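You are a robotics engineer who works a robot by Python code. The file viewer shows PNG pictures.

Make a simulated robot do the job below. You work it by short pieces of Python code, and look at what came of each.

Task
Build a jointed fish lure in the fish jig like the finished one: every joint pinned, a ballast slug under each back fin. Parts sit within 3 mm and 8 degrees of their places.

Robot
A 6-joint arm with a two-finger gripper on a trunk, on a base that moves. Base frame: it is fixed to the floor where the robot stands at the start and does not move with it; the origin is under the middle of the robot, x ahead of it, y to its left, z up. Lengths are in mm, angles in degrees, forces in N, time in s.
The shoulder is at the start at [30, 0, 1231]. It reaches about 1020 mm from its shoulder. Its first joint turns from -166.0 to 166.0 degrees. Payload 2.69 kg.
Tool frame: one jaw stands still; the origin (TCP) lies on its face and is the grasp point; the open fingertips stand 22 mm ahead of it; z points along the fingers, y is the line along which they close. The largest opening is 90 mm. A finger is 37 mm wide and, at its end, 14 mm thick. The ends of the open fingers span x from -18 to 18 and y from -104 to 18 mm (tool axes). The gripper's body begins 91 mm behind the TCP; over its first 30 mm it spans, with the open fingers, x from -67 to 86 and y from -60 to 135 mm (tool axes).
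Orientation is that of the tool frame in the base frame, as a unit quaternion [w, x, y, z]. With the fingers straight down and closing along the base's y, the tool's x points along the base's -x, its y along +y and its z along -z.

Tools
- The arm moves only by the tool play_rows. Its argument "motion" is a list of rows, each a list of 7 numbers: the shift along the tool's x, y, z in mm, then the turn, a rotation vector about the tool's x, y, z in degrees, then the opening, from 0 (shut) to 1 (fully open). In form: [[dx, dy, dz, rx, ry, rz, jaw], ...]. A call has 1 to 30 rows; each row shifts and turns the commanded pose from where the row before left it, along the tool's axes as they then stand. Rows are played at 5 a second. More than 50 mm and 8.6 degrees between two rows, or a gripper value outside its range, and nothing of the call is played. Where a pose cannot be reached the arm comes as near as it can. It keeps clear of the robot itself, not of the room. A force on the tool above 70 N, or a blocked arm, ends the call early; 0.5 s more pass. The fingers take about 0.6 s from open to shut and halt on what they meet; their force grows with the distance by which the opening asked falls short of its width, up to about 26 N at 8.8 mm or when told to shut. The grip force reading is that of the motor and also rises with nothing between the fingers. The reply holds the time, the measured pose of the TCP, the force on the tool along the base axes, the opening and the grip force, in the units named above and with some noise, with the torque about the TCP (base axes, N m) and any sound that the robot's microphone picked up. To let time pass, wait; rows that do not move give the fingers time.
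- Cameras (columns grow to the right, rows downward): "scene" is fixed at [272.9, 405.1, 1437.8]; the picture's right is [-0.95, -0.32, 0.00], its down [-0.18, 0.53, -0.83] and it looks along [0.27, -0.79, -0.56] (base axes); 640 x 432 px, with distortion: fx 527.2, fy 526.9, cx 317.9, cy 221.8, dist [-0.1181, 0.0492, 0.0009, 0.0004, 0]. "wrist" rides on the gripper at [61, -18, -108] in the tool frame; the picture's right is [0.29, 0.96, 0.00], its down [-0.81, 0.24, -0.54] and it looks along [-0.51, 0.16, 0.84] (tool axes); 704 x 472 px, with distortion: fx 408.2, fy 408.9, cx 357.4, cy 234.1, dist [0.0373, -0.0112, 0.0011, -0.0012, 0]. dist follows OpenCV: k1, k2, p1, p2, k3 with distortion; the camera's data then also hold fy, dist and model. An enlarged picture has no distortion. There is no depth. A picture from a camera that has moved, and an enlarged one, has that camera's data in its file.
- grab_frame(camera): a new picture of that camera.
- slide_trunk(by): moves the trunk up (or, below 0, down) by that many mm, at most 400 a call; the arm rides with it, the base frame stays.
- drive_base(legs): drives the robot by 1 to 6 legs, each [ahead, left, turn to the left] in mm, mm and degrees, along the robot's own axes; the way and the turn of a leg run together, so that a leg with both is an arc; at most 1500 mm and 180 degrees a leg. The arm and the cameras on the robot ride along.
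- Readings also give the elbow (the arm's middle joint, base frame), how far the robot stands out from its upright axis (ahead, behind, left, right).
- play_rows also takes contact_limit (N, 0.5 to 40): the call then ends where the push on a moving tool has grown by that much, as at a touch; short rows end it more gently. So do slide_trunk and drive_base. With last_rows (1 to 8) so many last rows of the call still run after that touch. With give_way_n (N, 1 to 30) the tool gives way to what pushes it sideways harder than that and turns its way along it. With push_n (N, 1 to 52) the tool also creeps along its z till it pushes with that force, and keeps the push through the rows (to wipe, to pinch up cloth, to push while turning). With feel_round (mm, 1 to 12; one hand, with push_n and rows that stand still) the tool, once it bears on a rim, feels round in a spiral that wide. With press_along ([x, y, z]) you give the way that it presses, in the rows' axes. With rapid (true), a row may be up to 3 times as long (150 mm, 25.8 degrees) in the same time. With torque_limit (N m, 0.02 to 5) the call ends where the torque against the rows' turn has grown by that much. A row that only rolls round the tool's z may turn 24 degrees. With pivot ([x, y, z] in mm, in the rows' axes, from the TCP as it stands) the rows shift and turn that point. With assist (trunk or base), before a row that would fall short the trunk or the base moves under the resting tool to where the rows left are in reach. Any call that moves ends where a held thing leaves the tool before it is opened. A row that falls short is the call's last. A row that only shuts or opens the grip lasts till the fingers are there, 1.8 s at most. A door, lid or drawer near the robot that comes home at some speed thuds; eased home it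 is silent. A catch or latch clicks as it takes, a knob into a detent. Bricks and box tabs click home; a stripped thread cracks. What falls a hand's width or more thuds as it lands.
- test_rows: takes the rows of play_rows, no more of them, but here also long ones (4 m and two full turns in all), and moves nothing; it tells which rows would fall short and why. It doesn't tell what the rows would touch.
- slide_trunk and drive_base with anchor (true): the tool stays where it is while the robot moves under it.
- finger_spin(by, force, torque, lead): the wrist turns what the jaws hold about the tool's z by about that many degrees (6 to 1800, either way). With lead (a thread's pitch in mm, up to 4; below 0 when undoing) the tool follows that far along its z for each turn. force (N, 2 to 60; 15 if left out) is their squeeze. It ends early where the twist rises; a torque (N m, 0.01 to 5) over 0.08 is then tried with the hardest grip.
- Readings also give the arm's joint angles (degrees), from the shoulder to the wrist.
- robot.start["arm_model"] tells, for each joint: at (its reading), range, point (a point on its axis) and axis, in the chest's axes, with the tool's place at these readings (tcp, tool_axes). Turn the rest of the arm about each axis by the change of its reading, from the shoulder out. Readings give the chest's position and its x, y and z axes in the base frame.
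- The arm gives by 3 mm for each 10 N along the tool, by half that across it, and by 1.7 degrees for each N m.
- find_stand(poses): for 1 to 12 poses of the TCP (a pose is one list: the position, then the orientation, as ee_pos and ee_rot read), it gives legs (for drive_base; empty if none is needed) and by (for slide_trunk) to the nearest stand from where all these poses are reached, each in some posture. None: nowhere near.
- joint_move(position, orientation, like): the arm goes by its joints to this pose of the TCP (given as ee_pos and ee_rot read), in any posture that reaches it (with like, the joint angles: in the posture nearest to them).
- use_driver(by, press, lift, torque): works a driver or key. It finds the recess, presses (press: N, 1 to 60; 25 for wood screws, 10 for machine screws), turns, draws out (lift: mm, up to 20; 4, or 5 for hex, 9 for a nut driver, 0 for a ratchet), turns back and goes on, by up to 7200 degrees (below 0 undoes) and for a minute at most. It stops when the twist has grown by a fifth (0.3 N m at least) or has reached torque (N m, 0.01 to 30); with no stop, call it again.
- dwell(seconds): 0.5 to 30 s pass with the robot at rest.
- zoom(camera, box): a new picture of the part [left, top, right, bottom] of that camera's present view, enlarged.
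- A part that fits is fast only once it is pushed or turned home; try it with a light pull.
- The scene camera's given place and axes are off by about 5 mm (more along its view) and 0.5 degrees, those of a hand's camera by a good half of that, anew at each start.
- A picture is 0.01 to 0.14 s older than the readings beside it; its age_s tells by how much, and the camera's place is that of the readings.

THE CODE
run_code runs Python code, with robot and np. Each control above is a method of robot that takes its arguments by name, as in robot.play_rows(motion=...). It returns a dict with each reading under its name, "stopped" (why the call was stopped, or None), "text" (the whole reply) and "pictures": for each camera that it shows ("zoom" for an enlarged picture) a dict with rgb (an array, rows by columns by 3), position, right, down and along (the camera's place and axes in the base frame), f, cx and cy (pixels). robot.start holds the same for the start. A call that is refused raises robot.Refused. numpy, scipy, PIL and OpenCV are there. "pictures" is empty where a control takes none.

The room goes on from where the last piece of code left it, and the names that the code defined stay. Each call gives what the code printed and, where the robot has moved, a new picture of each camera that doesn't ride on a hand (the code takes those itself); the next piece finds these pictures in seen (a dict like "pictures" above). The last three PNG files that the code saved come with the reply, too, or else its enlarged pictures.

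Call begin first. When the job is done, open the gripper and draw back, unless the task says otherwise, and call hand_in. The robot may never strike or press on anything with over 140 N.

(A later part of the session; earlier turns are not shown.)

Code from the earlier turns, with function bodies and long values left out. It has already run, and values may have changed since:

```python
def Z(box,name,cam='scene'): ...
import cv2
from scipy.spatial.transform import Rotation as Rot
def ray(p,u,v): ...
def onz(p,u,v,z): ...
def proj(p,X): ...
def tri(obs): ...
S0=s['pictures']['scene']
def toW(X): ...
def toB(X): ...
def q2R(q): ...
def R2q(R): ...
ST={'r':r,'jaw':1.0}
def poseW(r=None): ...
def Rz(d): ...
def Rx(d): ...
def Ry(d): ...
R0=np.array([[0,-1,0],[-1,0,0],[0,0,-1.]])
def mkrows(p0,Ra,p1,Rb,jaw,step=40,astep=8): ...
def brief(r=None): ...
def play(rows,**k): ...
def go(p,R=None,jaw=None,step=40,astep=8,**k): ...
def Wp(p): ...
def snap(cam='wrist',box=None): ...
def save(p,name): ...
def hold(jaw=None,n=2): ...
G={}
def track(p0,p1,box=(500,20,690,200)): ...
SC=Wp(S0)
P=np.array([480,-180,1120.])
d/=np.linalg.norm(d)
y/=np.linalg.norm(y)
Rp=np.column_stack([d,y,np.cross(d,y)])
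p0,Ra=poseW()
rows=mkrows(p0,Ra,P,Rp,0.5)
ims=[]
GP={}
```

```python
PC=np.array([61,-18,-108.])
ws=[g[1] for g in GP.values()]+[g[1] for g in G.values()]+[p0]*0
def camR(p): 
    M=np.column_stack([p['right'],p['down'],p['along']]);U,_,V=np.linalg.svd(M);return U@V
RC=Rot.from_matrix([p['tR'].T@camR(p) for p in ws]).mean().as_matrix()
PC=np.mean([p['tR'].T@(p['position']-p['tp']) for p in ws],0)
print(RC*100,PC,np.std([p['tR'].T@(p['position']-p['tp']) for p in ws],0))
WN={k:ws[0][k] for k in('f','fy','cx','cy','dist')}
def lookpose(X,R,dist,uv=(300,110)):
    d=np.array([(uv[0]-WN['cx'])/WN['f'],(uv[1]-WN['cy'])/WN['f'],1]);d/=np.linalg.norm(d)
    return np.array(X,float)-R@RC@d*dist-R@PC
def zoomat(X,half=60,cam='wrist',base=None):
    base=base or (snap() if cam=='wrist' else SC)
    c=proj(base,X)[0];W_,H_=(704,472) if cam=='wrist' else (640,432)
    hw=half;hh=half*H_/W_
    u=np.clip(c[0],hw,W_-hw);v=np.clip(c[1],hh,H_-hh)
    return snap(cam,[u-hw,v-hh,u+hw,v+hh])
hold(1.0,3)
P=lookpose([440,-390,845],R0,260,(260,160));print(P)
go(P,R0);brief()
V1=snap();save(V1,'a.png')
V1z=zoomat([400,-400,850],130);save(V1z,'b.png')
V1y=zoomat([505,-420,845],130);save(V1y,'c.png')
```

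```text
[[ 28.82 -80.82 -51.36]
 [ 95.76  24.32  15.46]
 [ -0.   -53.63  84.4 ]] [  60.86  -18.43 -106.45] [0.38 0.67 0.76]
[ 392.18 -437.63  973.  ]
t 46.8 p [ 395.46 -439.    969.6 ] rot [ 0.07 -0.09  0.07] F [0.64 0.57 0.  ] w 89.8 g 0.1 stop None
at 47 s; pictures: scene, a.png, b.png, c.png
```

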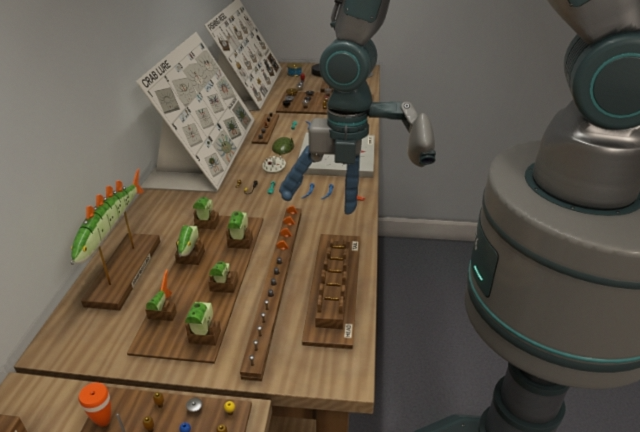

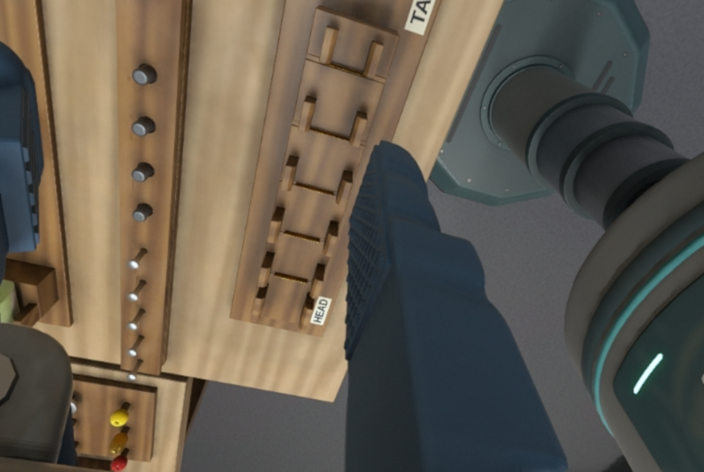

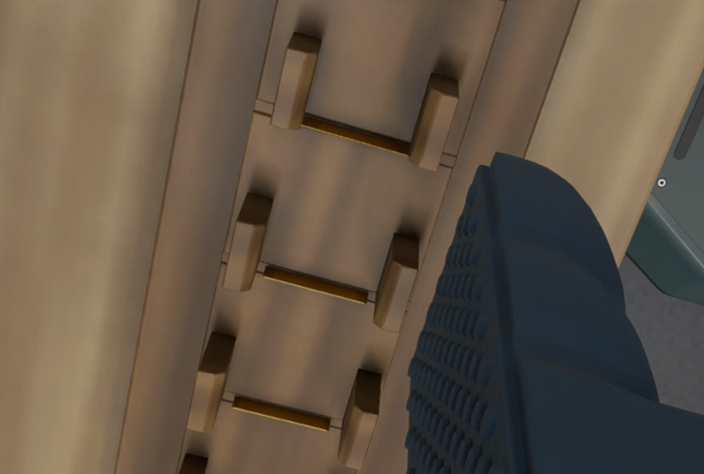

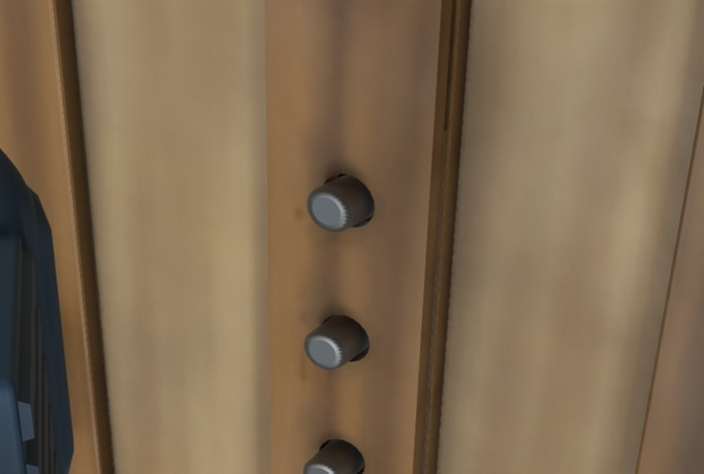

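```python
def chk():
    p=snap();print('   cam in tool',p['tR'].T@(p['position']-p['tp']),p['age_s'], p['position']);return p
chk()
for k in range(2):
    ST['r']=robot.dwell(seconds=0.5);brief();chk()
for dz in (-20,20):
    play([[0,0,dz,0,0,0,1]]);brief();chk();chk()
    for k in range(3):
        ST['r']=robot.dwell(seconds=0.5);brief();chk()
```

```text
cam in tool [  61.46  -16.2  -106.95] 0.049 [ 411.57 -500.58 1076.5 ]
t 47.3 p [ 395.56 -439.02  969.7 ] rot [ 0.07 -0.09  0.07] F [-0.34 -0.13  0.5 ] w 89.8 g 0.1 stop None
   cam in tool [  61.44  -16.1  -107.05] 0.027 [ 411.57 -500.58 1076.7 ]
t 47.8 p [ 395.66 -439.05  969.8 ] rot [ 0.07 -0.09  0.07] F [ 0.11  0.49 -0.6 ] w 89.8 g 0.1 stop None
   cam in tool [  61.54  -16.08 -106.95] 0.037 [ 411.65 -500.7  1076.7 ]
t 48.5 p [ 394.84 -439.07  989.7 ] rot [ 0.07 -0.09  0.07] F [-0.27 -0.76 -0.5 ] w 89.8 g 0.1 stop None
   cam in tool [  62.05  -19.24 -107.05] 0.019 [ 413.99 -501.23 1096.7 ]
   cam in tool [  62.05  -19.24 -107.05] 0.019 [ 413.99 -501.23 1096.7 ]
t 49.0 p [ 394.84 -439.07  989.7 ] rot [ 0.07 -0.09  0.07] F [0.38 0.32 0.4 ] w 89.8 g 0.0 stop None
   cam in tool [  62.01  -19.05 -107.15] 0.03 [ 413.79 -501.18 1096.8 ]
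t 49.5 p [ 394.84 -439.07  989.7 ] rot [ 0.07 -0.09  0.07] F [ 0.32 -0.38 -1.4 ] w 89.8 g 0.0 stop None
   cam in tool [  62.03  -19.14 -107.05] 0.04 [ 413.89 -501.2  1096.7 ]
t 50.0 p [ 394.84 -439.07  989.7 ] rot [ 0.07 -0.09  0.07] F [-0.32  0.38  0.5 ] w 89.8 g 0.1 stop None
   cam in tool [  62.03  -19.14 -107.05] 0.018 [ 413.89 -501.2  1096.7 ]
t 50.7 p [ 394.84 -439.07  970.  ] rot [ 0.07 -0.09  0.07] F [-0.87 -0.21  0.  ] w 89.8 g 0.1 stop None
   cam in tool [  59.86  -18.61 -108.35] 0.023 [ 413.36 -499.03 1078.3 ]
   cam in tool [  59.86  -18.61 -108.35] 0.023 [ 413.36 -499.03 1078.3 ]
t 51.2 p [ 395.05 -439.01  970.1 ] rot [ 0.07 -0.09  0.07] F [ 0.06 -0.63 -0.8 ] w 89.8 g 0.0 stop None
   cam in tool [  59.86  -18.61 -108.25] 0.033 [ 413.57 -498.98 1078.3 ]
t 51.7 p [ 395.03 -439.11  970.1 ] rot [ 0.07 -0.09  0.07] F [-0.95  0.32 -0.1 ] w 89.8 g 0.1 stop None
   cam in tool [  59.74  -18.54 -108.25] 0.044 [ 413.48 -498.96 1078.3 ]
t 52.2 p [ 395.03 -439.11  970.1 ] rot [ 0.07 -0.09  0.07] F [-0.27  0.16  1.  ] w 89.8 g 0.1 stop None
   cam in tool [  59.74  -18.54 -108.25] 0.022 [ 413.48 -498.96 1078.3 ]
at 52 s; pictures: scene
```

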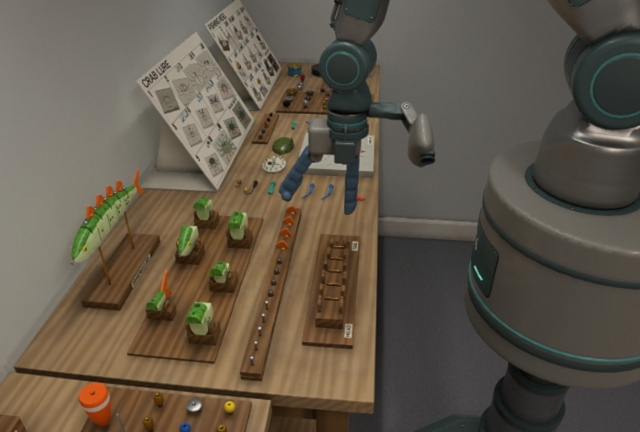

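```python
def ortho(p,c,size,z,res=0.2):
    n=int(size[0]/res);m=int(size[1]/res)
    # image right = -b, image down = -a (as seen from the robot)
    bb=c[1]-(np.arange(n)-(n-1)/2)*res;aa=c[0]-(np.arange(m)-(m-1)/2)*res
    A,B=np.meshgrid(aa,bb,indexing='ij');X=np.stack([A,B,np.full_like(A,z)],-1).reshape(-1,3)
    cc=(X-p['position'])@camR(p);x=cc[:,0]/cc[:,2];y=cc[:,1]/cc[:,2]
    if 'dist' in p:
        k1,k2,p1,p2,k3=p['dist'];r2=x*x+y*y;k=1+k1*r2+k2*r2*r2
        x,y=x*k+2*p1*x*y+p2*(r2+2*x*x),y*k+p1*(r2+2*y*y)+2*p2*x*y
    u=(p['f']*x+p['cx']).reshape(m,n).astype(np.float32);v=(p.get('fy',p['f'])*y+p['cy']).reshape(m,n).astype(np.float32)
    return cv2.remap(p['rgb'],u,v,cv2.INTER_CUBIC)
def gray(im): return cv2.cvtColor(im,cv2.COLOR_RGB2GRAY).astype(np.float32)
def shift(i0,i1,m=25):
    g0=gray(i0)[m:-m,m:-m];g1=gray(i1)
    r=cv2.matchTemplate(g1,g0,cv2.TM_CCOEFF_NORMED);_,mx,_,(x,y)=cv2.minMaxLoc(r)
    if 0<x<r.shape[1]-1 and 0<y<r.shape[0]-1:
        dx=0.5*(r[y,x-1]-r[y,x+1])/(r[y,x-1]-2*r[y,x]+r[y,x+1]);dy=0.5*(r[y-1,x]-r[y+1,x])/(r[y-1,x]-2*r[y,x]+r[y+1,x])
    else: dx=dy=0
    return np.array([x+dx-m,y+dy-m]),mx
PC=np.array([61,-18,-108.])
T=[]
for i in range(10):
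    play([[0,0,-10,0,0,0,1]]);play([[0,0,10,0,0,0,1]]);ST['r']=robot.dwell(seconds=0.5)
    b=snap();T.append((b,zoomat([505,-450,845],60,base=b),zoomat([365,-265,830],60,base=b)))
def variant(p,mode):
    q=dict(p)
    if mode=='ee': q['position']=p['tp']+p['tR']@PC
    if mode=='const': q['position']=T[0][0]['position']
    return q
for mode in('cam','ee','const'):
    out=[]
    for t in T:
        row=[]
        for k,c,zz in((1,[505,-450],840),(2,[372,-265],830)):
            sh,mx=shift(ortho(variant(T[0][k],mode),c,(40,40),zz),ortho(variant(t[k],mode),c,(40,40),zz))
            row+=list(-sh[::-1]*0.2)
        out.append(row)
    print(mode,np.std(out,0));print(np.array(out).T)
print(np.array([t[0]['position'] for t in T]).T);print(np.array([t[0]['tp'] for t in T]).T);print(np.array([t[0]['along'] for t in T]).T*100)
save(np.hstack([ortho(T[0][1],[505,-450],(60,60),840),ortho(T[0][2],[372,-265],(60,60),830)]),'a.png')
```

```text
cam [0.52 0.29 0.63 0.55]
[[ 0.   -0.63  1.05  0.74  0.02  0.06 -0.28  0.26 -0.09  0.98]
 [-0.   -0.19  0.21  0.02  0.78  0.57  0.01 -0.    0.02  0.38]
 [ 0.   -0.58  1.32  1.17 -0.2  -0.19 -0.53  0.42 -0.11  0.59]
 [-0.    0.44 -0.36 -0.72  0.9   0.86 -0.13  0.34 -0.71  0.11]]
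ee [0.4  0.26 0.49 0.77]
[[ 0.    0.35 -0.67  0.22 -0.74 -0.21 -0.9  -0.14 -0.   -0.38]
 [-0.   -0.17 -0.81 -0.44 -0.18  0.2  -0.2  -0.22 -0.01 -0.2 ]
 [ 0.    1.    0.17  0.53 -0.1   0.25 -0.85  0.63  0.62  0.07]
 [ 0.   -0.31 -2.77 -1.33 -1.06 -0.44 -0.97 -1.04 -1.98 -1.37]]
const [0.54 0.25 0.57 0.75]
[[ 0.   -1.    0.92  0.81 -0.04  0.12 -0.03 -0.01  0.73 -0.16]
 [-0.   -0.41  0.   -0.2   0.18  0.23 -0.02 -0.6   0.   -0.21]
 [ 0.   -0.72  0.74  1.22 -0.01  0.52  0.57  0.77  1.24  0.51]
 [-0.   -0.27 -0.29 -0.93 -0.29 -0.03 -1.85 -1.51 -1.78 -1.81]]
[[ 413.05  413.29  413.55  413.    412.97  412.47  412.28  412.95  411.89  413.41]
 [-499.48 -499.32 -499.08 -499.26 -498.94 -499.34 -499.71 -499.04 -499.62 -499.25]
 [1077.9  1078.5  1077.4  1077.9  1078.6  1078.7  1080.   1079.4  1079.2  1079.7 ]]
[[ 394.9   396.93  394.38  394.69  394.84  394.78  393.99  395.09  394.71  394.81]
 [-438.77 -438.41 -439.27 -439.24 -439.07 -438.85 -439.18 -438.4  -438.73 -439.16]
 [ 972.1   971.6   969.9   971.8   971.3   971.6   973.4   972.1   971.8   972.4 ]]
[[-15.52 -15.51 -15.47 -15.37 -15.47 -15.47 -15.55 -15.33 -15.39 -15.38]
 [ 51.48  51.51  51.41  51.43  51.6   51.61  51.47  51.41  51.46  51.51]
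 [-84.3  -84.29 -84.36 -84.37 -84.25 -84.25 -84.31 -84.38 -84.35 -84.32]]
at 71 s; pictures: scene, a.png
```

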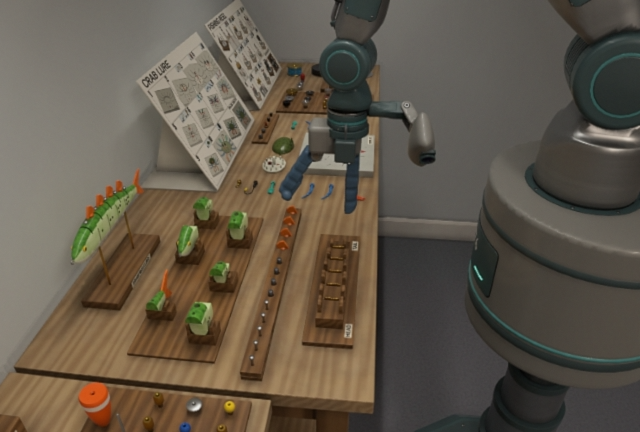

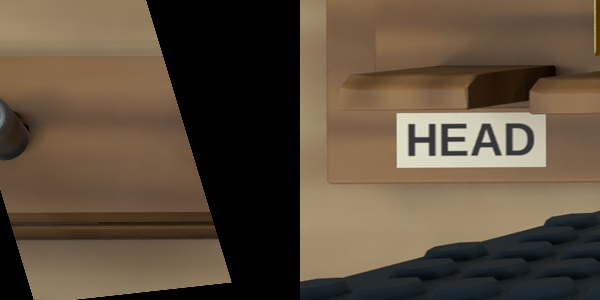

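```python
CMD={'p':None,'R':None}
def meas(n=1):
    ST['r']=robot.dwell(seconds=0.5);b=snap()
    R=camR(b)@RC.T
    R=Rot.from_matrix([R,b['tR']]).mean().as_matrix()
    return 0.5*(b['tp']+b['position']-R@PC),R,b
p_,R_,b=meas();CMD['p']=np.mean([0.5*(t[0]['tp']+t[0]['position']-t[0]['tR']@PC) for t in T],0);CMD['R']=R0.copy();print(CMD)
def mv(p=None,R=None,jaw=None,step=40,astep=8,**k):
    p=CMD['p'] if p is None else np.array(p,float); R=CMD['R'] if R is None else R
    jaw=ST['jaw'] if jaw is None else jaw
    r=play(mkrows(CMD['p'],CMD['R'],p,R,jaw,step,astep),**k)
    if r['stopped'] or 'short' in r['text']:
        CMD['p'],CMD['R']=poseW()
        if not r['stopped']: print(r['text'])
    else: CMD['p'],CMD['R']=p.copy(),R.copy()
    return r
LH=np.array([368,-268,830.]);LT=np.array([371,-495,830.])
def lowest(p,R):
    pts=np.array([[x,y,z] for x in(-18,18) for y,z in((18,22),(-104,22))]+[[x,y,-91] for x in(-67,86) for y in(-60,170)])
    return (p+pts@R.T)[:,2].min()
views=[]
for L,roll,tx,ty,dist,uv in [(LH,0,0,0,230,(250,90)),(LH,45,0,0,240,(450,80)),(LH,90,0,0,260,(200,100)),(LH,135,0,0,250,(280,230)),(LH,170,0,0,230,(300,80)),(LH,90,0,20,230,(550,100)),(LH,-40,0,0,260,(200,200)),
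    (LT,-30,0,0,230,(300,70)),(LT,0,0,20,250,(250,250)),(LT,0,-20,0,240,(500,120)),(LT,50,0,0,280,(150,100)),(LT,90,0,0,240,(280,180)),(LT,140,15,0,240,(300,100)),(LT,180,0,0,260,(480,70))]:
    R=Rx(tx)@Ry(ty)@Rz(roll)@R0;P=lookpose(L,R,dist,uv);views.append((L,P,R));print(roll,P,round(lowest(P,R)))
```

```text
{'p': array([ 394.87, -438.49,  971.33]), 'R': array([[ 0., -1.,  0.],
       [-1.,  0.,  0.],
       [ 0.,  0., -1.]])}
0 [ 311.43 -271.01  939.52] 918
45 [ 377.84 -216.33  951.85] 930
90 [ 390.31 -354.32  958.63] 937
135 [ 439.98 -231.7   930.62] 909
170 [ 399.46 -281.55  945.26] 923
90 [ 364.31 -181.02  932.89] 906
-40 [ 263.27 -276.4   936.97] 915
-30 [ 347.4  -466.94  946.22] 924
0 [ 365.22 -584.    928.81] 873
0 [ 445.26 -438.63  926.27] 899
50 [ 321.68 -605.9   966.41] 944
90 [ 417.81 -526.84  935.97] 914
140 [ 397.88 -543.19  943.98] 916
180 [ 308.97 -532.28  968.24] 946
at 72 s; pictures: scene
```

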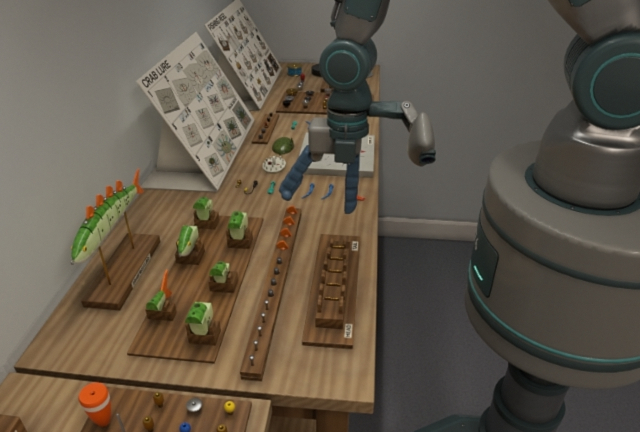

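```python
CAL=[]
def shot(targets,half=60):
    p,R,b=meas()
    out={'b':b,'p':p,'R':R,'z':{}}
    for n,X in targets.items():
        c=proj(b,X)[0]
        if 10<c[0]<694 and 10<c[1]<462 and (np.array(X)-b['position'])@b['along']>0: out['z'][n]=zoomat(X,half,base=b)
    return out
for L,roll,tx,ty,dist,uv in [(LH,0,0,0,240,(400,70)),(LH,45,0,0,240,(450,80)),(LH,90,0,0,260,(200,100)),(LH,135,0,0,270,(280,230)),(LH,170,0,0,240,(300,80)),(LH,90,0,20,260,(550,100)),
    (LT,-30,0,0,240,(450,70)),(LT,0,0,-15,280,(300,230)),(LT,0,-20,0,270,(500,120)),(LT,50,0,0,280,(290,100)),(LT,90,0,0,260,(280,180)),(LT,140,15,0,260,(300,100)),(LT,180,0,0,260,(250,70))]:
    R=Rx(tx)@Ry(ty)@Rz(roll)@R0;P=lookpose(L,R,dist,uv)
    P[2]+=max(0,925-lowest(P,R))
    t=robot.test_rows(motion=mkrows(CMD['p'],CMD['R'],P,R,1,200,40))['text']
    if 'every row' not in t: print(roll,P,t);continue
    mv(P,R);o=shot({'H':LH,'T':LT});CAL.append(o);print(roll,P,o['p']-P,Rot.from_matrix(o['R']@R.T).as_rotvec(degrees=True),list(o['z']))
ims=[]
for o in CAL:
    ims.append(np.vstack([ortho(o['z'][n],L,(50,30),830,0.25) if n in o['z'] else np.zeros((120,200,3),np.uint8) for n,L in(('H',LH),('T',LT))]))
while len(ims)%7: ims.append(ims[0]*0)
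save(np.vstack([np.hstack(ims[i:i+7]) for i in range(0,len(ims),7)]),'a.png')
```

```text
0 [ 384.74 -242.15  956.86] [0.43 0.52 0.43] [-0.03  0.03  0.14] ['H']
45 [ 377.84 -216.33  951.85] [0.08 0.89 0.73] [ 0.05 -0.27 -0.03] ['H']
90 [ 390.31 -354.32  958.63] [-1.02  0.56  1.36] [-0.81 -0.17 -0.21] ['H', 'T']
135 [ 448.17 -224.32  947.31] would fall short: row 1, 2 (row 1: joint 6 at its end (1 is at the shoulder); short by 35.0 mm and 13.0 degrees; another posture of the arm reaches the last pose; with assist the robot looks for a place from which the rows are in reach)
170 [ 400.52 -279.39  954.96] would fall short: row 1, 2, 3 (row 1: joint 6 at its end (1 is at the shoulder); short by 15.0 mm and 17.0 degrees; another posture of the arm reaches the last pose; with assist the robot looks for a place from which the rows are in reach)
90 [ 376.12 -167.33  956.82] [-1.62  1.51  0.61] [-0.1  -0.03  0.17] ['H']
-30 [ 424.19 -486.29  952.9 ] [-0.44  1.89  1.32] [ 0.33 -0.29 -0.03] ['H', 'T']
0 [ 325.3  -585.37  950.91] would fall short: row 1 (row 1: the arm can't take that pose from this posture; short by 76.0 mm and 18.0 degrees; another posture of the arm reaches the last pose; with assist the robot looks for a place from which the rows are in reach)
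0 [ 456.79 -434.14  953.6 ] [-0.4   0.4   0.39] [-0.04 -0.24  0.2 ] ['H', 'T']
50 [ 358.13 -536.31  990.11] [-0.97 -1.44  0.16] [ 0.19 -0.34  0.15] ['H', 'T']
90 [ 426.8 -528.   953.8] would fall short: row 1 (row 1: joint 6 at its end (1 is at the shoulder); short by 46.0 mm and 25.0 degrees; another posture of the arm reaches the last pose; with assist the robot looks for a place from which the rows are in reach)
140 [ 402.24 -544.84  963.43] would fall short: row 1, 2, 3 (row 1: joint 6 at its end (1 is at the shoulder); short by 13.0 mm and 23.0 degrees; another posture of the arm reaches the last pose; with assist the robot looks for a place from which the rows are in reach)
180 [ 434.73 -494.02  970.33] would fall short: row 1, 2, 3, 4 (row 1: joint 6 at its end (1 is at the shoulder); short by 12.0 mm and 19.0 degrees; another posture of the arm reaches the last pose; with assist the robot looks for a place from which the rows are in reach)
at 91 s; pictures: scene, a.png
```

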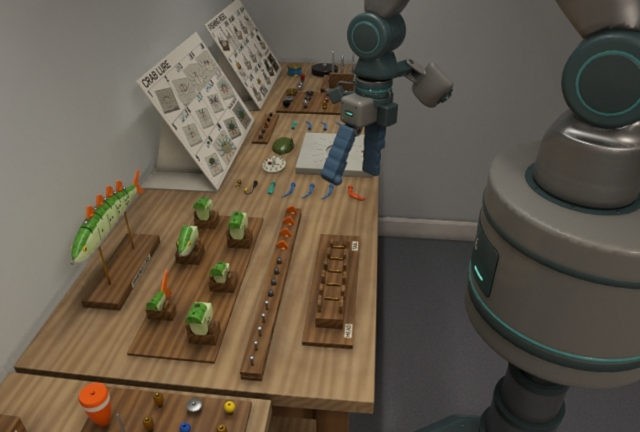

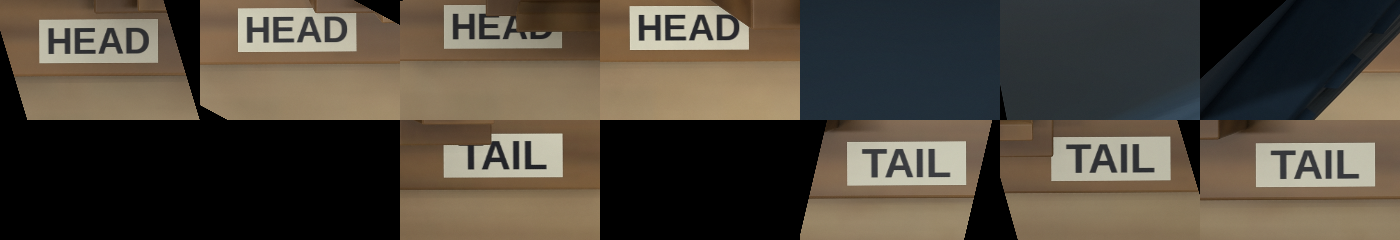

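```python
def safe_mv(P,R,**k):
    t=robot.test_rows(motion=mkrows(CMD['p'],CMD['R'],np.array(P,float),R,1,200,40))['text']
    if 'every row' not in t: print('skip',P,t);return False
    mv(P,R,**k);return True
for L,roll,tx,ty,dist,uv in [(LT,-50,0,0,240,(280,80)),(LT,-90,0,0,250,(300,70)),(LT,-135,0,0,260,(480,80)),(LT,-180,0,0,260,(200,100)),(LT,-180,15,0,270,(290,230)),(LT,-220,0,0,260,(250,70)),
   (LH,-200,0,0,250,(200,70)),(LH,-170,-15,0,260,(150,130)),(LH,-130,0,0,260,(270,200)),(LH,-90,0,-10,250,(500,80)),(LH,-45,10,0,250,(280,80))]:
    R=Rx(tx)@Ry(ty)@Rz(roll)@R0;P=lookpose(L,R,dist,uv)
    P[2]+=max(0,925-lowest(P,R))
    if not safe_mv(P,R): continue
    o=shot({'H':LH,'T':LT});CAL.append(o);print(roll,P,o['p']-P,Rot.from_matrix(o['R']@R.T).as_rotvec(degrees=True),list(o['z']))
ims=[]
for o in CAL:
    ims.append(np.vstack([ortho(o['z'][n],L,(50,30),830,0.25) if n in o['z'] else np.zeros((120,200,3),np.uint8) for n,L in(('H',LH),('T',LT))]))
while len(ims)%7: ims.append(ims[0]*0)
save(np.vstack([np.hstack(ims[i:i+7]) for i in range(0,len(ims),7)]),'a.png')
```

```text
-50 [ 344.72 -459.27  953.36] [-0.12  0.85 -0.85] [-0.07 -0.29  0.29] ['H', 'T']
-90 [ 379.29 -459.1   965.72] [-0.32  0.09  1.21] [ 0.09 -0.32  0.08] ['H', 'T']
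-135 [ 348.66 -563.24  967.06] [ 0.17 -0.45  0.08] [ 0.44 -0.32  0.26] ['T']
-180 [ 457.32 -472.69  958.63] [0.63 1.18 0.91] [ 0.1  -0.27  0.16] ['T']
-180 [ 390.59 -442.23  966.57] [-2.18  0.21 -0.43] [ 0.1  -0.19  0.05] ['T']
-220 [ 420.45 -535.21  970.33] [-0.82  1.26 -1.12] [ 0.24 -0.11  0.25] ['T']
-200 [ 450.56 -293.29  953.42] [ 1.33  3.01 -0.29] [ 0.19 -0.21 -0.13] ['H', 'T']
-170 [ 466.2  -181.06  951.65] [-1.66  1.83 -1.9 ] [-0.16 -0.27  0.06] ['H', 'T']
-130 [ 339.26 -196.99  947.22] [ 0.52  0.15 -0.35] [ 0.09 -0.18  0.1 ] ['H']
skip [ 382.83 -338.32  959.19] would fall short: row 2 (row 2: joint 3, 4, 6 at its end (1 is at the shoulder); short by 5.0 mm and 1.0 degrees; another posture of the arm reaches the last pose; with assist the robot looks for a place from which the rows are in reach)
-45 [ 336.22 -259.22  966.6 ] [-0.02 -0.59  0.91] [ 0.09 -0.12  0.11] ['H']
at 116 s; pictures: scene, a.png
```

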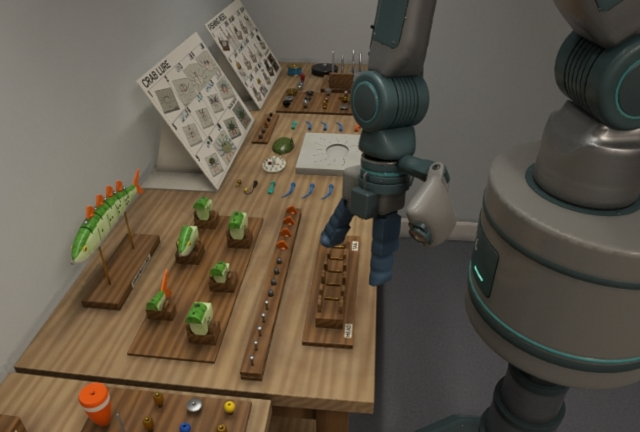

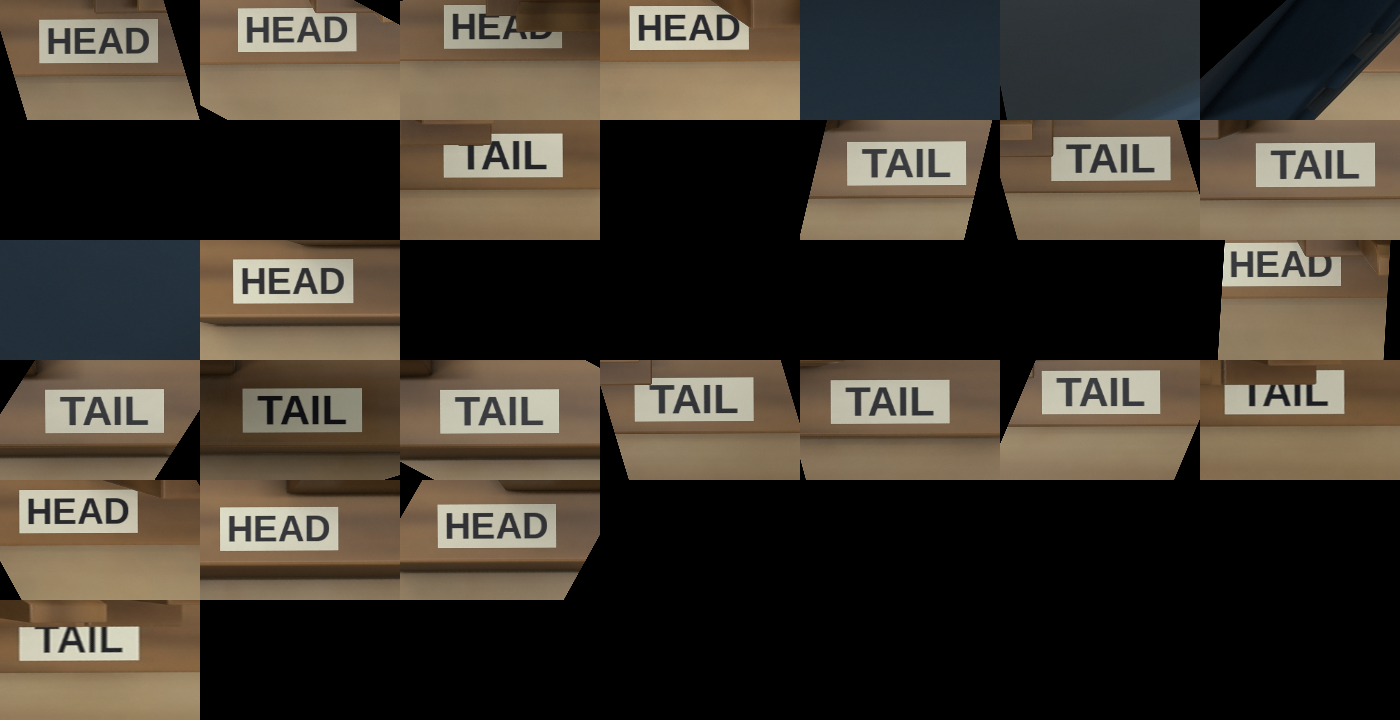

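```python
from scipy.optimize import least_squares
RES=0.1
def o2w(c,size,z,x,y,res=RES):
    n=int(size[0]/res);m=int(size[1]/res)
    return np.array([c[0]-(y-(m-1)/2)*res,c[1]-(x-(n-1)/2)*res,z])
def tmatch(im,t):
    r=cv2.matchTemplate(im,t,cv2.TM_CCOEFF_NORMED);_,mx,_,(x,y)=cv2.minMaxLoc(r)
    dx=dy=0
    if 0<x<r.shape[1]-1 and 0<y<r.shape[0]-1:
        dx=0.5*(r[y,x-1]-r[y,x+1])/(r[y,x-1]-2*r[y,x]+r[y,x+1]);dy=0.5*(r[y-1,x]-r[y+1,x])/(r[y-1,x]-2*r[y,x]+r[y+1,x])
    return x+dx,y+dy,mx
SZ=(56,36)
def bl(im): return im[:,:,2].astype(np.float32)
TPL={}
for n,L,i in(('H',LH,0),('T',LT,6)):
    im=bl(ortho(CAL[i]['z'][n],L,SZ,830,RES));m=im>0.5*(np.percentile(im,95)+np.percentile(im,40))+10
    k,lab,st,_=cv2.connectedComponentsWithStats(m.astype(np.uint8));j=1+np.argmax(st[1:,4]);x,y,w_,h_=st[j,:4];print(n,x,y,w_,h_)
    TPL[n+'0']=im[y+40:y+h_+12,x-12:x+120].copy();TPL[n+'1']=im[y+40:y+h_+12,x+w_-120:x+w_+12].copy()
OBS=[]
for i,o in enumerate(CAL):
    for n,L in(('H',LH),('T',LT)):
        if n not in o['z']: continue
        im=bl(ortho(o['z'][n],L,SZ,830,RES))
        for k in'01':
            t=TPL[n+k];x,y,mx=tmatch(im,t)
            if mx>0.85:
                X=o2w(L,SZ,830,x+t.shape[1]/2,y+t.shape[0]/2);pz=o['z'][n]
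                c=(X-pz['position'])@camR(pz);OBS.append((i,n+k,c[:2]/c[2]))
print(len(OBS))
names=['H0','H1','T0','T1']
def resid(x,show=False):
    dP=x[:3];dR=Rot.from_rotvec(x[3:6],degrees=True).as_matrix();pts=x[6:18].reshape(4,3);vv=x[18:].reshape(-1,6)
    out=[]
    for i,n,uv in OBS:
        o=CAL[i];R=Rot.from_rotvec(vv[i,3:],degrees=True).as_matrix()@o['R'];p=o['p']+vv[i,:3]
        c=(pts[names.index(n)]-(p+R@(PC+dP)))@(R@RC@dR);out+=list((c[:2]/c[2]-uv)*c[2]/0.1)
    return np.concatenate([out,(vv[:,:3]/0.4).ravel(),(vv[:,3:]/0.08).ravel(),dP/3,x[3:6]/0.4])
x0=np.concatenate([np.zeros(6),LH+[0,10,0],LH-[0,10,0],LT+[0,10,0],LT-[0,10,0],np.zeros(6*len(CAL))])
sol=least_squares(resid,x0,loss='soft_l1',f_scale=2);x=sol.x
cov=np.linalg.inv(sol.jac.T@sol.jac);sd=np.sqrt(np.diag(cov))
print('dP',x[:3],sd[:3],'dR',x[3:6],sd[3:6]);print(x[6:18].reshape(4,3),sd[6:9]);print(x[18:].reshape(-1,6));print(np.std(sol.fun[:2*len(OBS)]),2*sol.cost)
```

```text
H 128 78 297 110
T 170 87 298 111
41
dP [-1.77  0.53 -2.38] [0.52 0.58 0.84] dR [ 0.19 -0.2  -0.16] [0.14 0.11 0.07]
[[ 371.25 -256.59  829.26]
 [ 371.26 -275.7   829.27]
 [ 372.56 -486.65  829.44]
 [ 372.55 -505.81  829.43]] [0.16 0.17 0.77]
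[[ 0.13 -0.12 -0.07 -0.01 -0.01  0.  ]
 [-0.6   0.23  0.1   0.02  0.04 -0.02]
 [ 0.65  0.24  0.    0.02 -0.05  0.01]
 [ 0.02  0.19 -0.1   0.02 -0.    0.  ]
 [-0.24 -0.76 -0.09 -0.05  0.02  0.02]
 [-0.39  0.27  0.1   0.02  0.04 -0.03]
 [ 0.39  0.08 -0.07  0.01 -0.04 -0.01]
 [-0.19 -0.19 -0.04 -0.01  0.02 -0.01]
 [-0.24  0.04 -0.5  -0.04  0.02  0.02]
 [ 0.52 -0.08  0.16  0.   -0.05 -0.02]
 [ 0.1   0.15 -0.1   0.02 -0.02 -0.01]
 [ 0.4  -0.22  0.07 -0.02 -0.03  0.01]
 [-0.45  0.16  0.11  0.02  0.04  0.  ]
 [-0.32 -0.12  0.31 -0.04  0.04 -0.03]
 [ 0.22 -0.25 -0.04  0.03 -0.02  0.03]
 [ 0.03 -0.1   0.03 -0.01 -0.    0.  ]
 [ 0.04  0.3   0.07  0.03 -0.01  0.01]]
0.1537749129583977 29.229536896512116
at 116 s; pictures: none, as the robot has not moved
```

```python
PCc=PC+x[:3];RCc=RC@Rot.from_rotvec(x[3:6],degrees=True).as_matrix()
def fix(q,p,R):
    q=dict(q);M=R@RCc;q['position']=p+R@PCc;q['right'],q['down'],q['along']=M.T;q['P']=p;q['R']=R;return q
LAST={}
def look():
    p,R,b=meas();LAST.update(p=p,R=R,b=fix(b,p,R));return LAST['b']
def zw(X,half=60):
    return fix(zoomat(X,half,base=LAST['b']),LAST['p'],LAST['R'])
def zbox(box): return fix(snap('wrist',box),LAST['p'],LAST['R'])
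def projv(p,X):
    cc=(X-p['position'])@camR(p);x=cc[...,0]/cc[...,2];y=cc[...,1]/cc[...,2]
    if 'dist' in p:
        k1,k2,p1,p2,k3=p['dist'];r2=x*x+y*y;k=1+k1*r2+k2*r2*r2
        x,y=x*k+2*p1*x*y+p2*(r2+2*x*x),y*k+p1*(r2+2*y*y)+2*p2*x*y
    return p['f']*x+p['cx'],p.get('fy',p['f'])*y+p['cy']
AX={'top':((0,-1,0),(-1,0,0)),'side':((0,-1,0),(0,0,-1)),'front':((-1,0,0),(0,0,-1))}
def plane(ps,c,size,kind='top',res=0.15,grid=10):
    e1,e2=map(np.array,AX[kind]);n=int(size[0]/res);m=int(size[1]/res);c=np.array(c,float)
    I,J=np.meshgrid((np.arange(n)-(n-1)/2)*res,(np.arange(m)-(m-1)/2)*res)
    X=c+I[...,None]*e1+J[...,None]*e2
    im=np.zeros((m,n,3),np.uint8)
    for p in (ps if isinstance(ps,list) else [ps]):
        u,v=projv(p,X);H_,W_=p['rgb'].shape[:2];ok=(u>1)&(u<W_-2)&(v>1)&(v<H_-2)
        im[ok]=cv2.remap(p['rgb'],u.astype(np.float32),v.astype(np.float32),cv2.INTER_CUBIC)[ok]
    if grid:
        ov=im.copy()
        for e,N,horiz in((e1,n,True),(e2,m,False)):
            k=int(np.argmax(abs(e)));sg=e[k];half=N*res/2
            for g in np.arange(np.ceil((c[k]-half)/grid)*grid,c[k]+half,grid):
                t=int(round((g-c[k])*sg/res+(N-1)/2))
                if horiz: cv2.line(ov,(t,0),(t,m),(0,255,255),1);cv2.putText(im,'%d'%g,(t+2,10),0,0.35,(255,255,255),1);cv2.putText(ov,'%d'%g,(t+2,10),0,0.35,(255,255,255),1)
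                else: cv2.line(ov,(0,t),(n,t),(0,255,255),1);cv2.putText(im,'%d'%g,(1,t-2),0,0.35,(255,255,255),1);cv2.putText(ov,'%d'%g,(1,t-2),0,0.35,(255,255,255),1)
        im=cv2.addWeighted(im,0.72,ov,0.28,0)
    return im
def tiles(nx=3,ny=2,box=(0,0,704,472)):
    l,t,r_,b=box;out=[]
    for i in range(nx):
        for j in range(ny):
            w_=(r_-l)/nx;h_=(b-t)/ny
            out.append(zbox([max(0,l+i*w_-4),max(0,t+j*h_-4),min(704,l+(i+1)*w_+4),min(472,t+(j+1)*h_+4)]))
    return out
mv([450,-380,1030],Rz(-90)@R0)
R=Ry(-50)@Rz(-90)@R0;print(R)
P=lookpose([806,-390,935],R,290,(345,80));print(P,lowest(P,R))
print(robot.test_rows(motion=mkrows(CMD['p'],CMD['R'],P,R,1,200,40))['text'])
```

```text
[[-0.64 -0.    0.77]
 [-0.    1.    0.  ]
 [-0.77 -0.   -0.64]]
[ 672.67 -381.13 1049.61] 1021.680321181551
every row is in reach
at 118 s; pictures: scene
```

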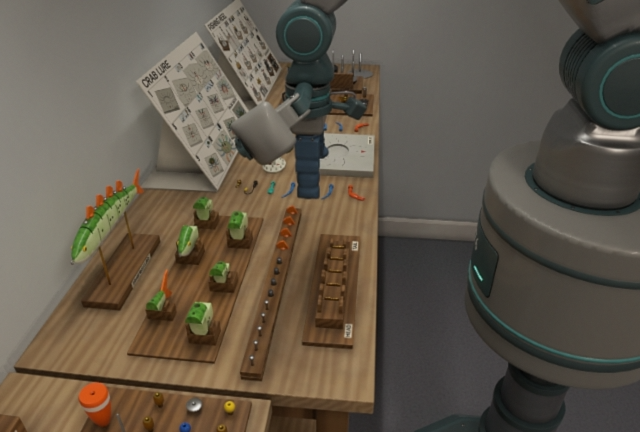

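```python
mv(P,R);b=look();save(b,'a.png')
FL1=tiles(4,1,(130,0,600,150))
save(plane(FL1,[806,-390,935],(300,110),'side',0.2),'b.png')
R=Ry(-70)@Rz(-90)@R0
P=lookpose([806,-390,935],R,290,(345,80));print(P,lowest(P,R))
if safe_mv(P,R):
    b=look();FL2=tiles(4,1,(130,0,600,150))
    save(plane(FL2,[806,-390,935],(300,110),'side',0.2),'c.png')
```

```text
time_s: 119.8
ee_pos: [636.0, -243.9, 1040.5]
ee_rot: [0.223, -0.109, 0.968, 0.025]
contact_force: [0.1, -0.4, 0.7]
wrist_torque: [-0.01, 0.01, 0.01]
gripper_width: 89.8
grip_force: 0.1
joint angles: [0.4, 27.7, 0.0, 125.4, 8.1, 0.8, -8.4]
elbow: [329.1, -312.5, 1572.5]
out of reach, approached as far as the arm can: row 4 (row 4: the arm can't take that pose from this posture; short by 10.0 mm and 2.0 degrees)
joints allow a turn about the tool's z of: [310.0, -210.0]
trunk travel left (down, up): [-300.0, 240.0]
robot x, y, heading: [83.4, -364.5, 12.7]
stands out: [589.0, 270.0, 270.0, 270.0]
chest position: [86.9, -366.3, 1230.5]
chest axes: [[0.9749, 0.2228, -0.003], [-0.2228, 0.9749, 0.0], [0.0029, 0.0007, 1.0]]
[ 641.51 -381.13  997.1 ] 947.4071279676664
at 122 s; pictures: scene, a.png, b.png, c.png
```

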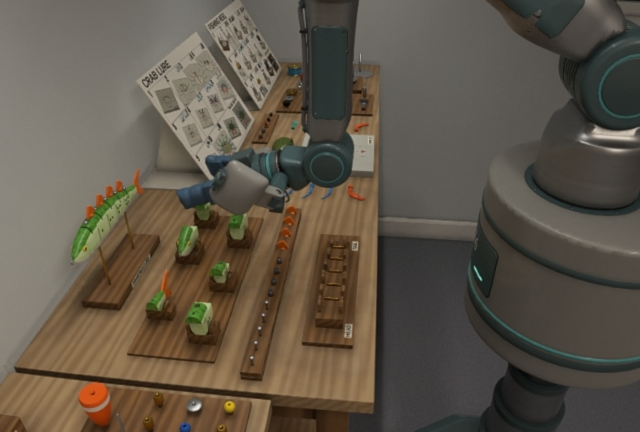

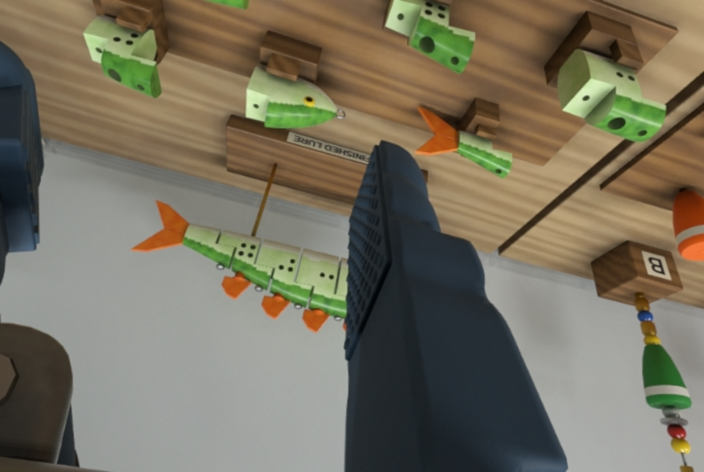

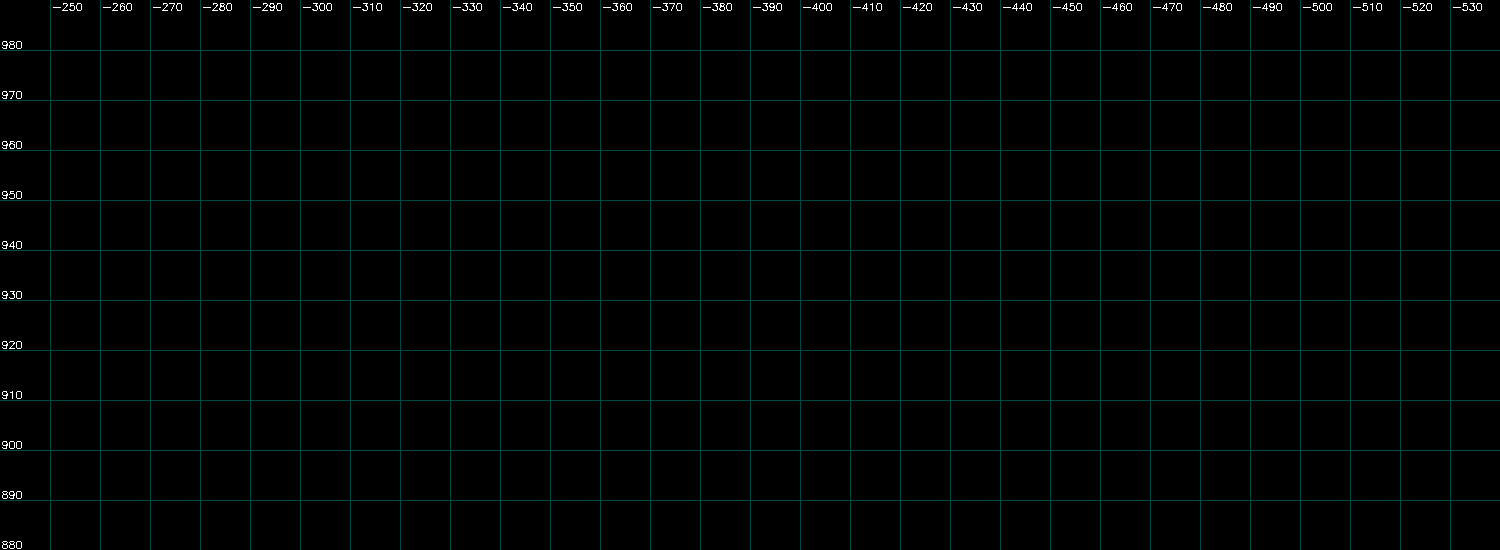

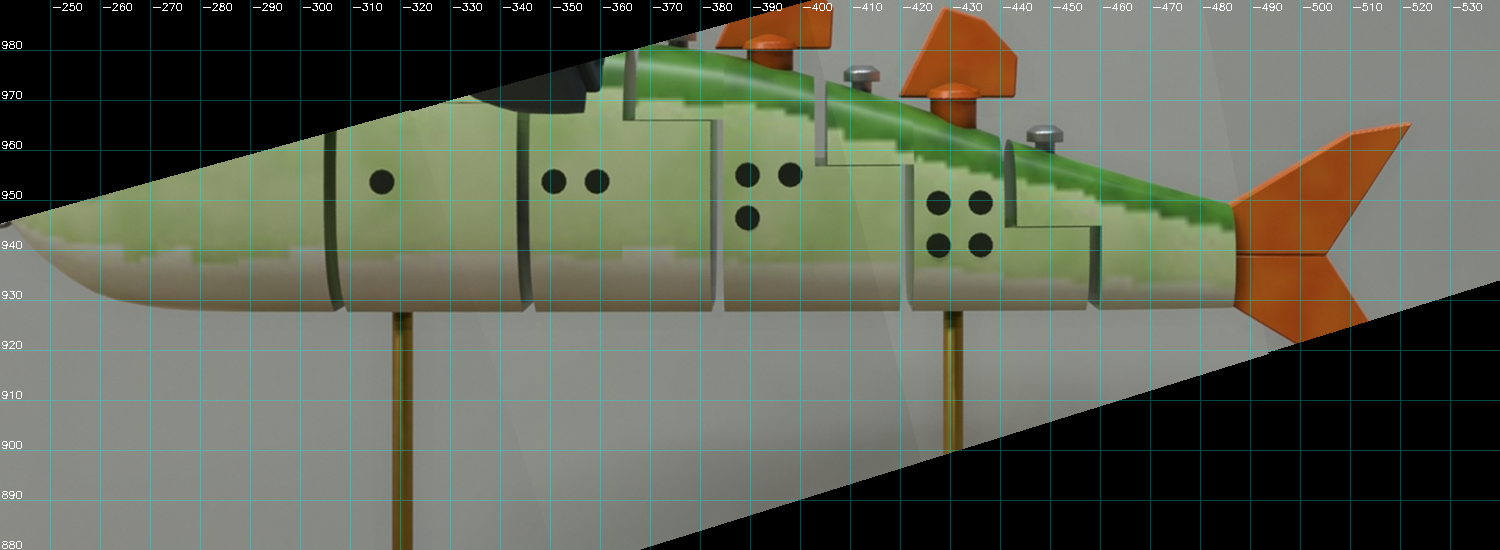

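```python
print(ST['r']['joint angles'])
P2=CMD['p']+[-20,-10,50]
if safe_mv(P2,CMD['R']):
    b=look();save(b,'a.png');FL3=tiles(4,2,(110,0,600,200))
    save(plane(FL3,[806,-380,965],(300,100),'side',0.2),'c.png')
print(ST['r']['joint angles'])
```

```text
[1.0, 51.3, 0.0, 128.2, -1.0, -69.7, 0.2]
[2.5, 42.9, 0.0, 134.1, -2.5, -67.2, 0.3]
at 124 s; pictures: scene, a.png, c.png
```

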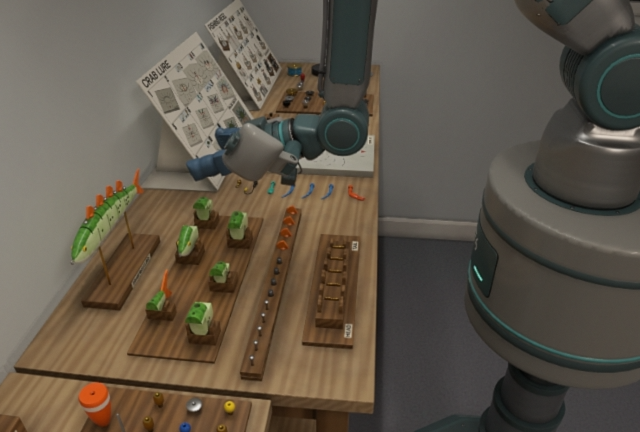

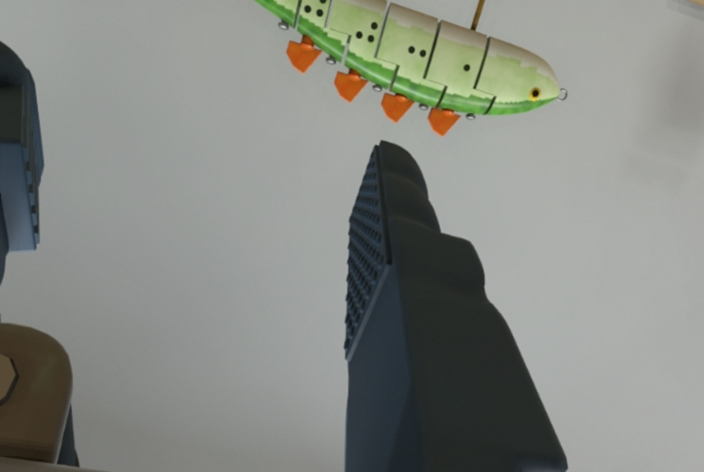

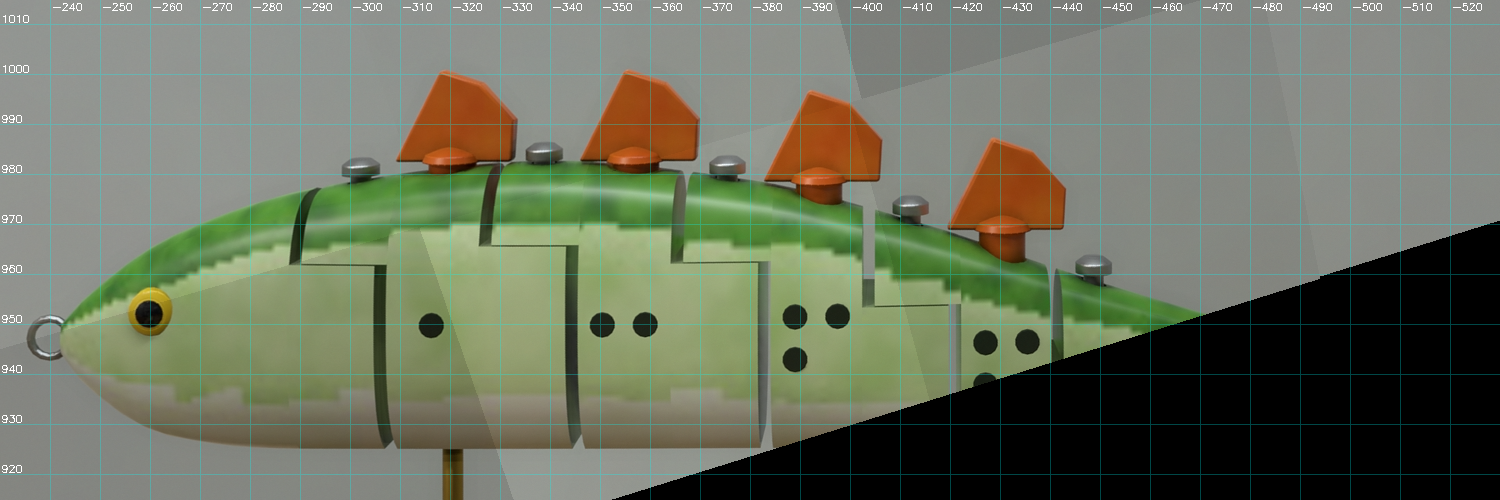

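```python
R=Ry(-55)@Rz(-90)@R0
SV=[]
for tgt in ([660,-385,860],):
    P=lookpose(tgt,R,330,(345,70));print(P,lowest(P,R),P+R@PC)
    if safe_mv(P,R):
        print(ST['r']['joint angles'])
        b=look();save(b,'a.png');SV=tiles(5,2,(40,0,704,200))
        save(plane(SV,[600,-370,865],(340,90),'side',0.22),'b.png')
        save(plane(SV,[685,-410,865],(380,90),'side',0.25),'c.png')
```

```text
[ 483.14 -375.48  984.55] 957.1834019661353 [ 359.69 -393.48  996.52]
skip [ 483.14 -375.48  984.55] would fall short: row 1 (row 1: joint 3 at its end (1 is at the shoulder); short by 35.0 mm and 3.0 degrees; the last pose is in reach with the trunk moved by 50.0 mm; with assist the robot looks for a place from which the rows are in reach)
at 124 s; pictures: scene
```

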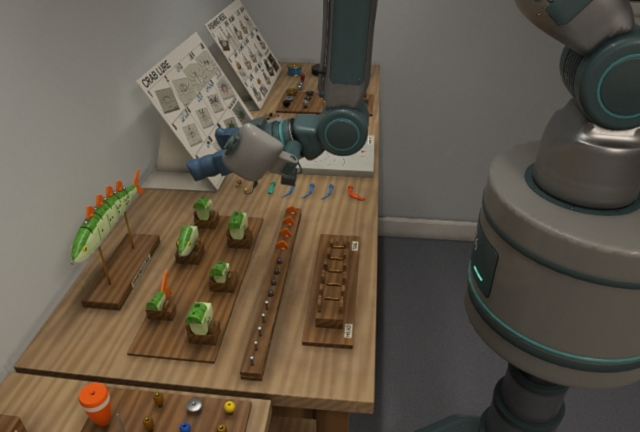

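```python
R=Ry(-55)@Rz(-90)@R0
P=np.array([560,-381,965.]);print(lowest(P,R),P+R@PC)
if safe_mv(P,R):
    print(ST['r']['joint angles'])
    b=look();save(b,'a.png');SV=tiles(5,2,(40,0,704,200))
    save(plane(SV,[600,-370,865],(340,90),'side',0.22),'b.png')
    save(plane(SV,[685,-410,865],(380,90),'side',0.25),'c.png')
```

```text
937.6365816030751 [ 436.54 -399.    976.98]
[0.7, 46.7, 0.0, 138.0, -0.4, -60.1, -0.3]
at 126 s; pictures: scene, a.png, b.png, c.png
```

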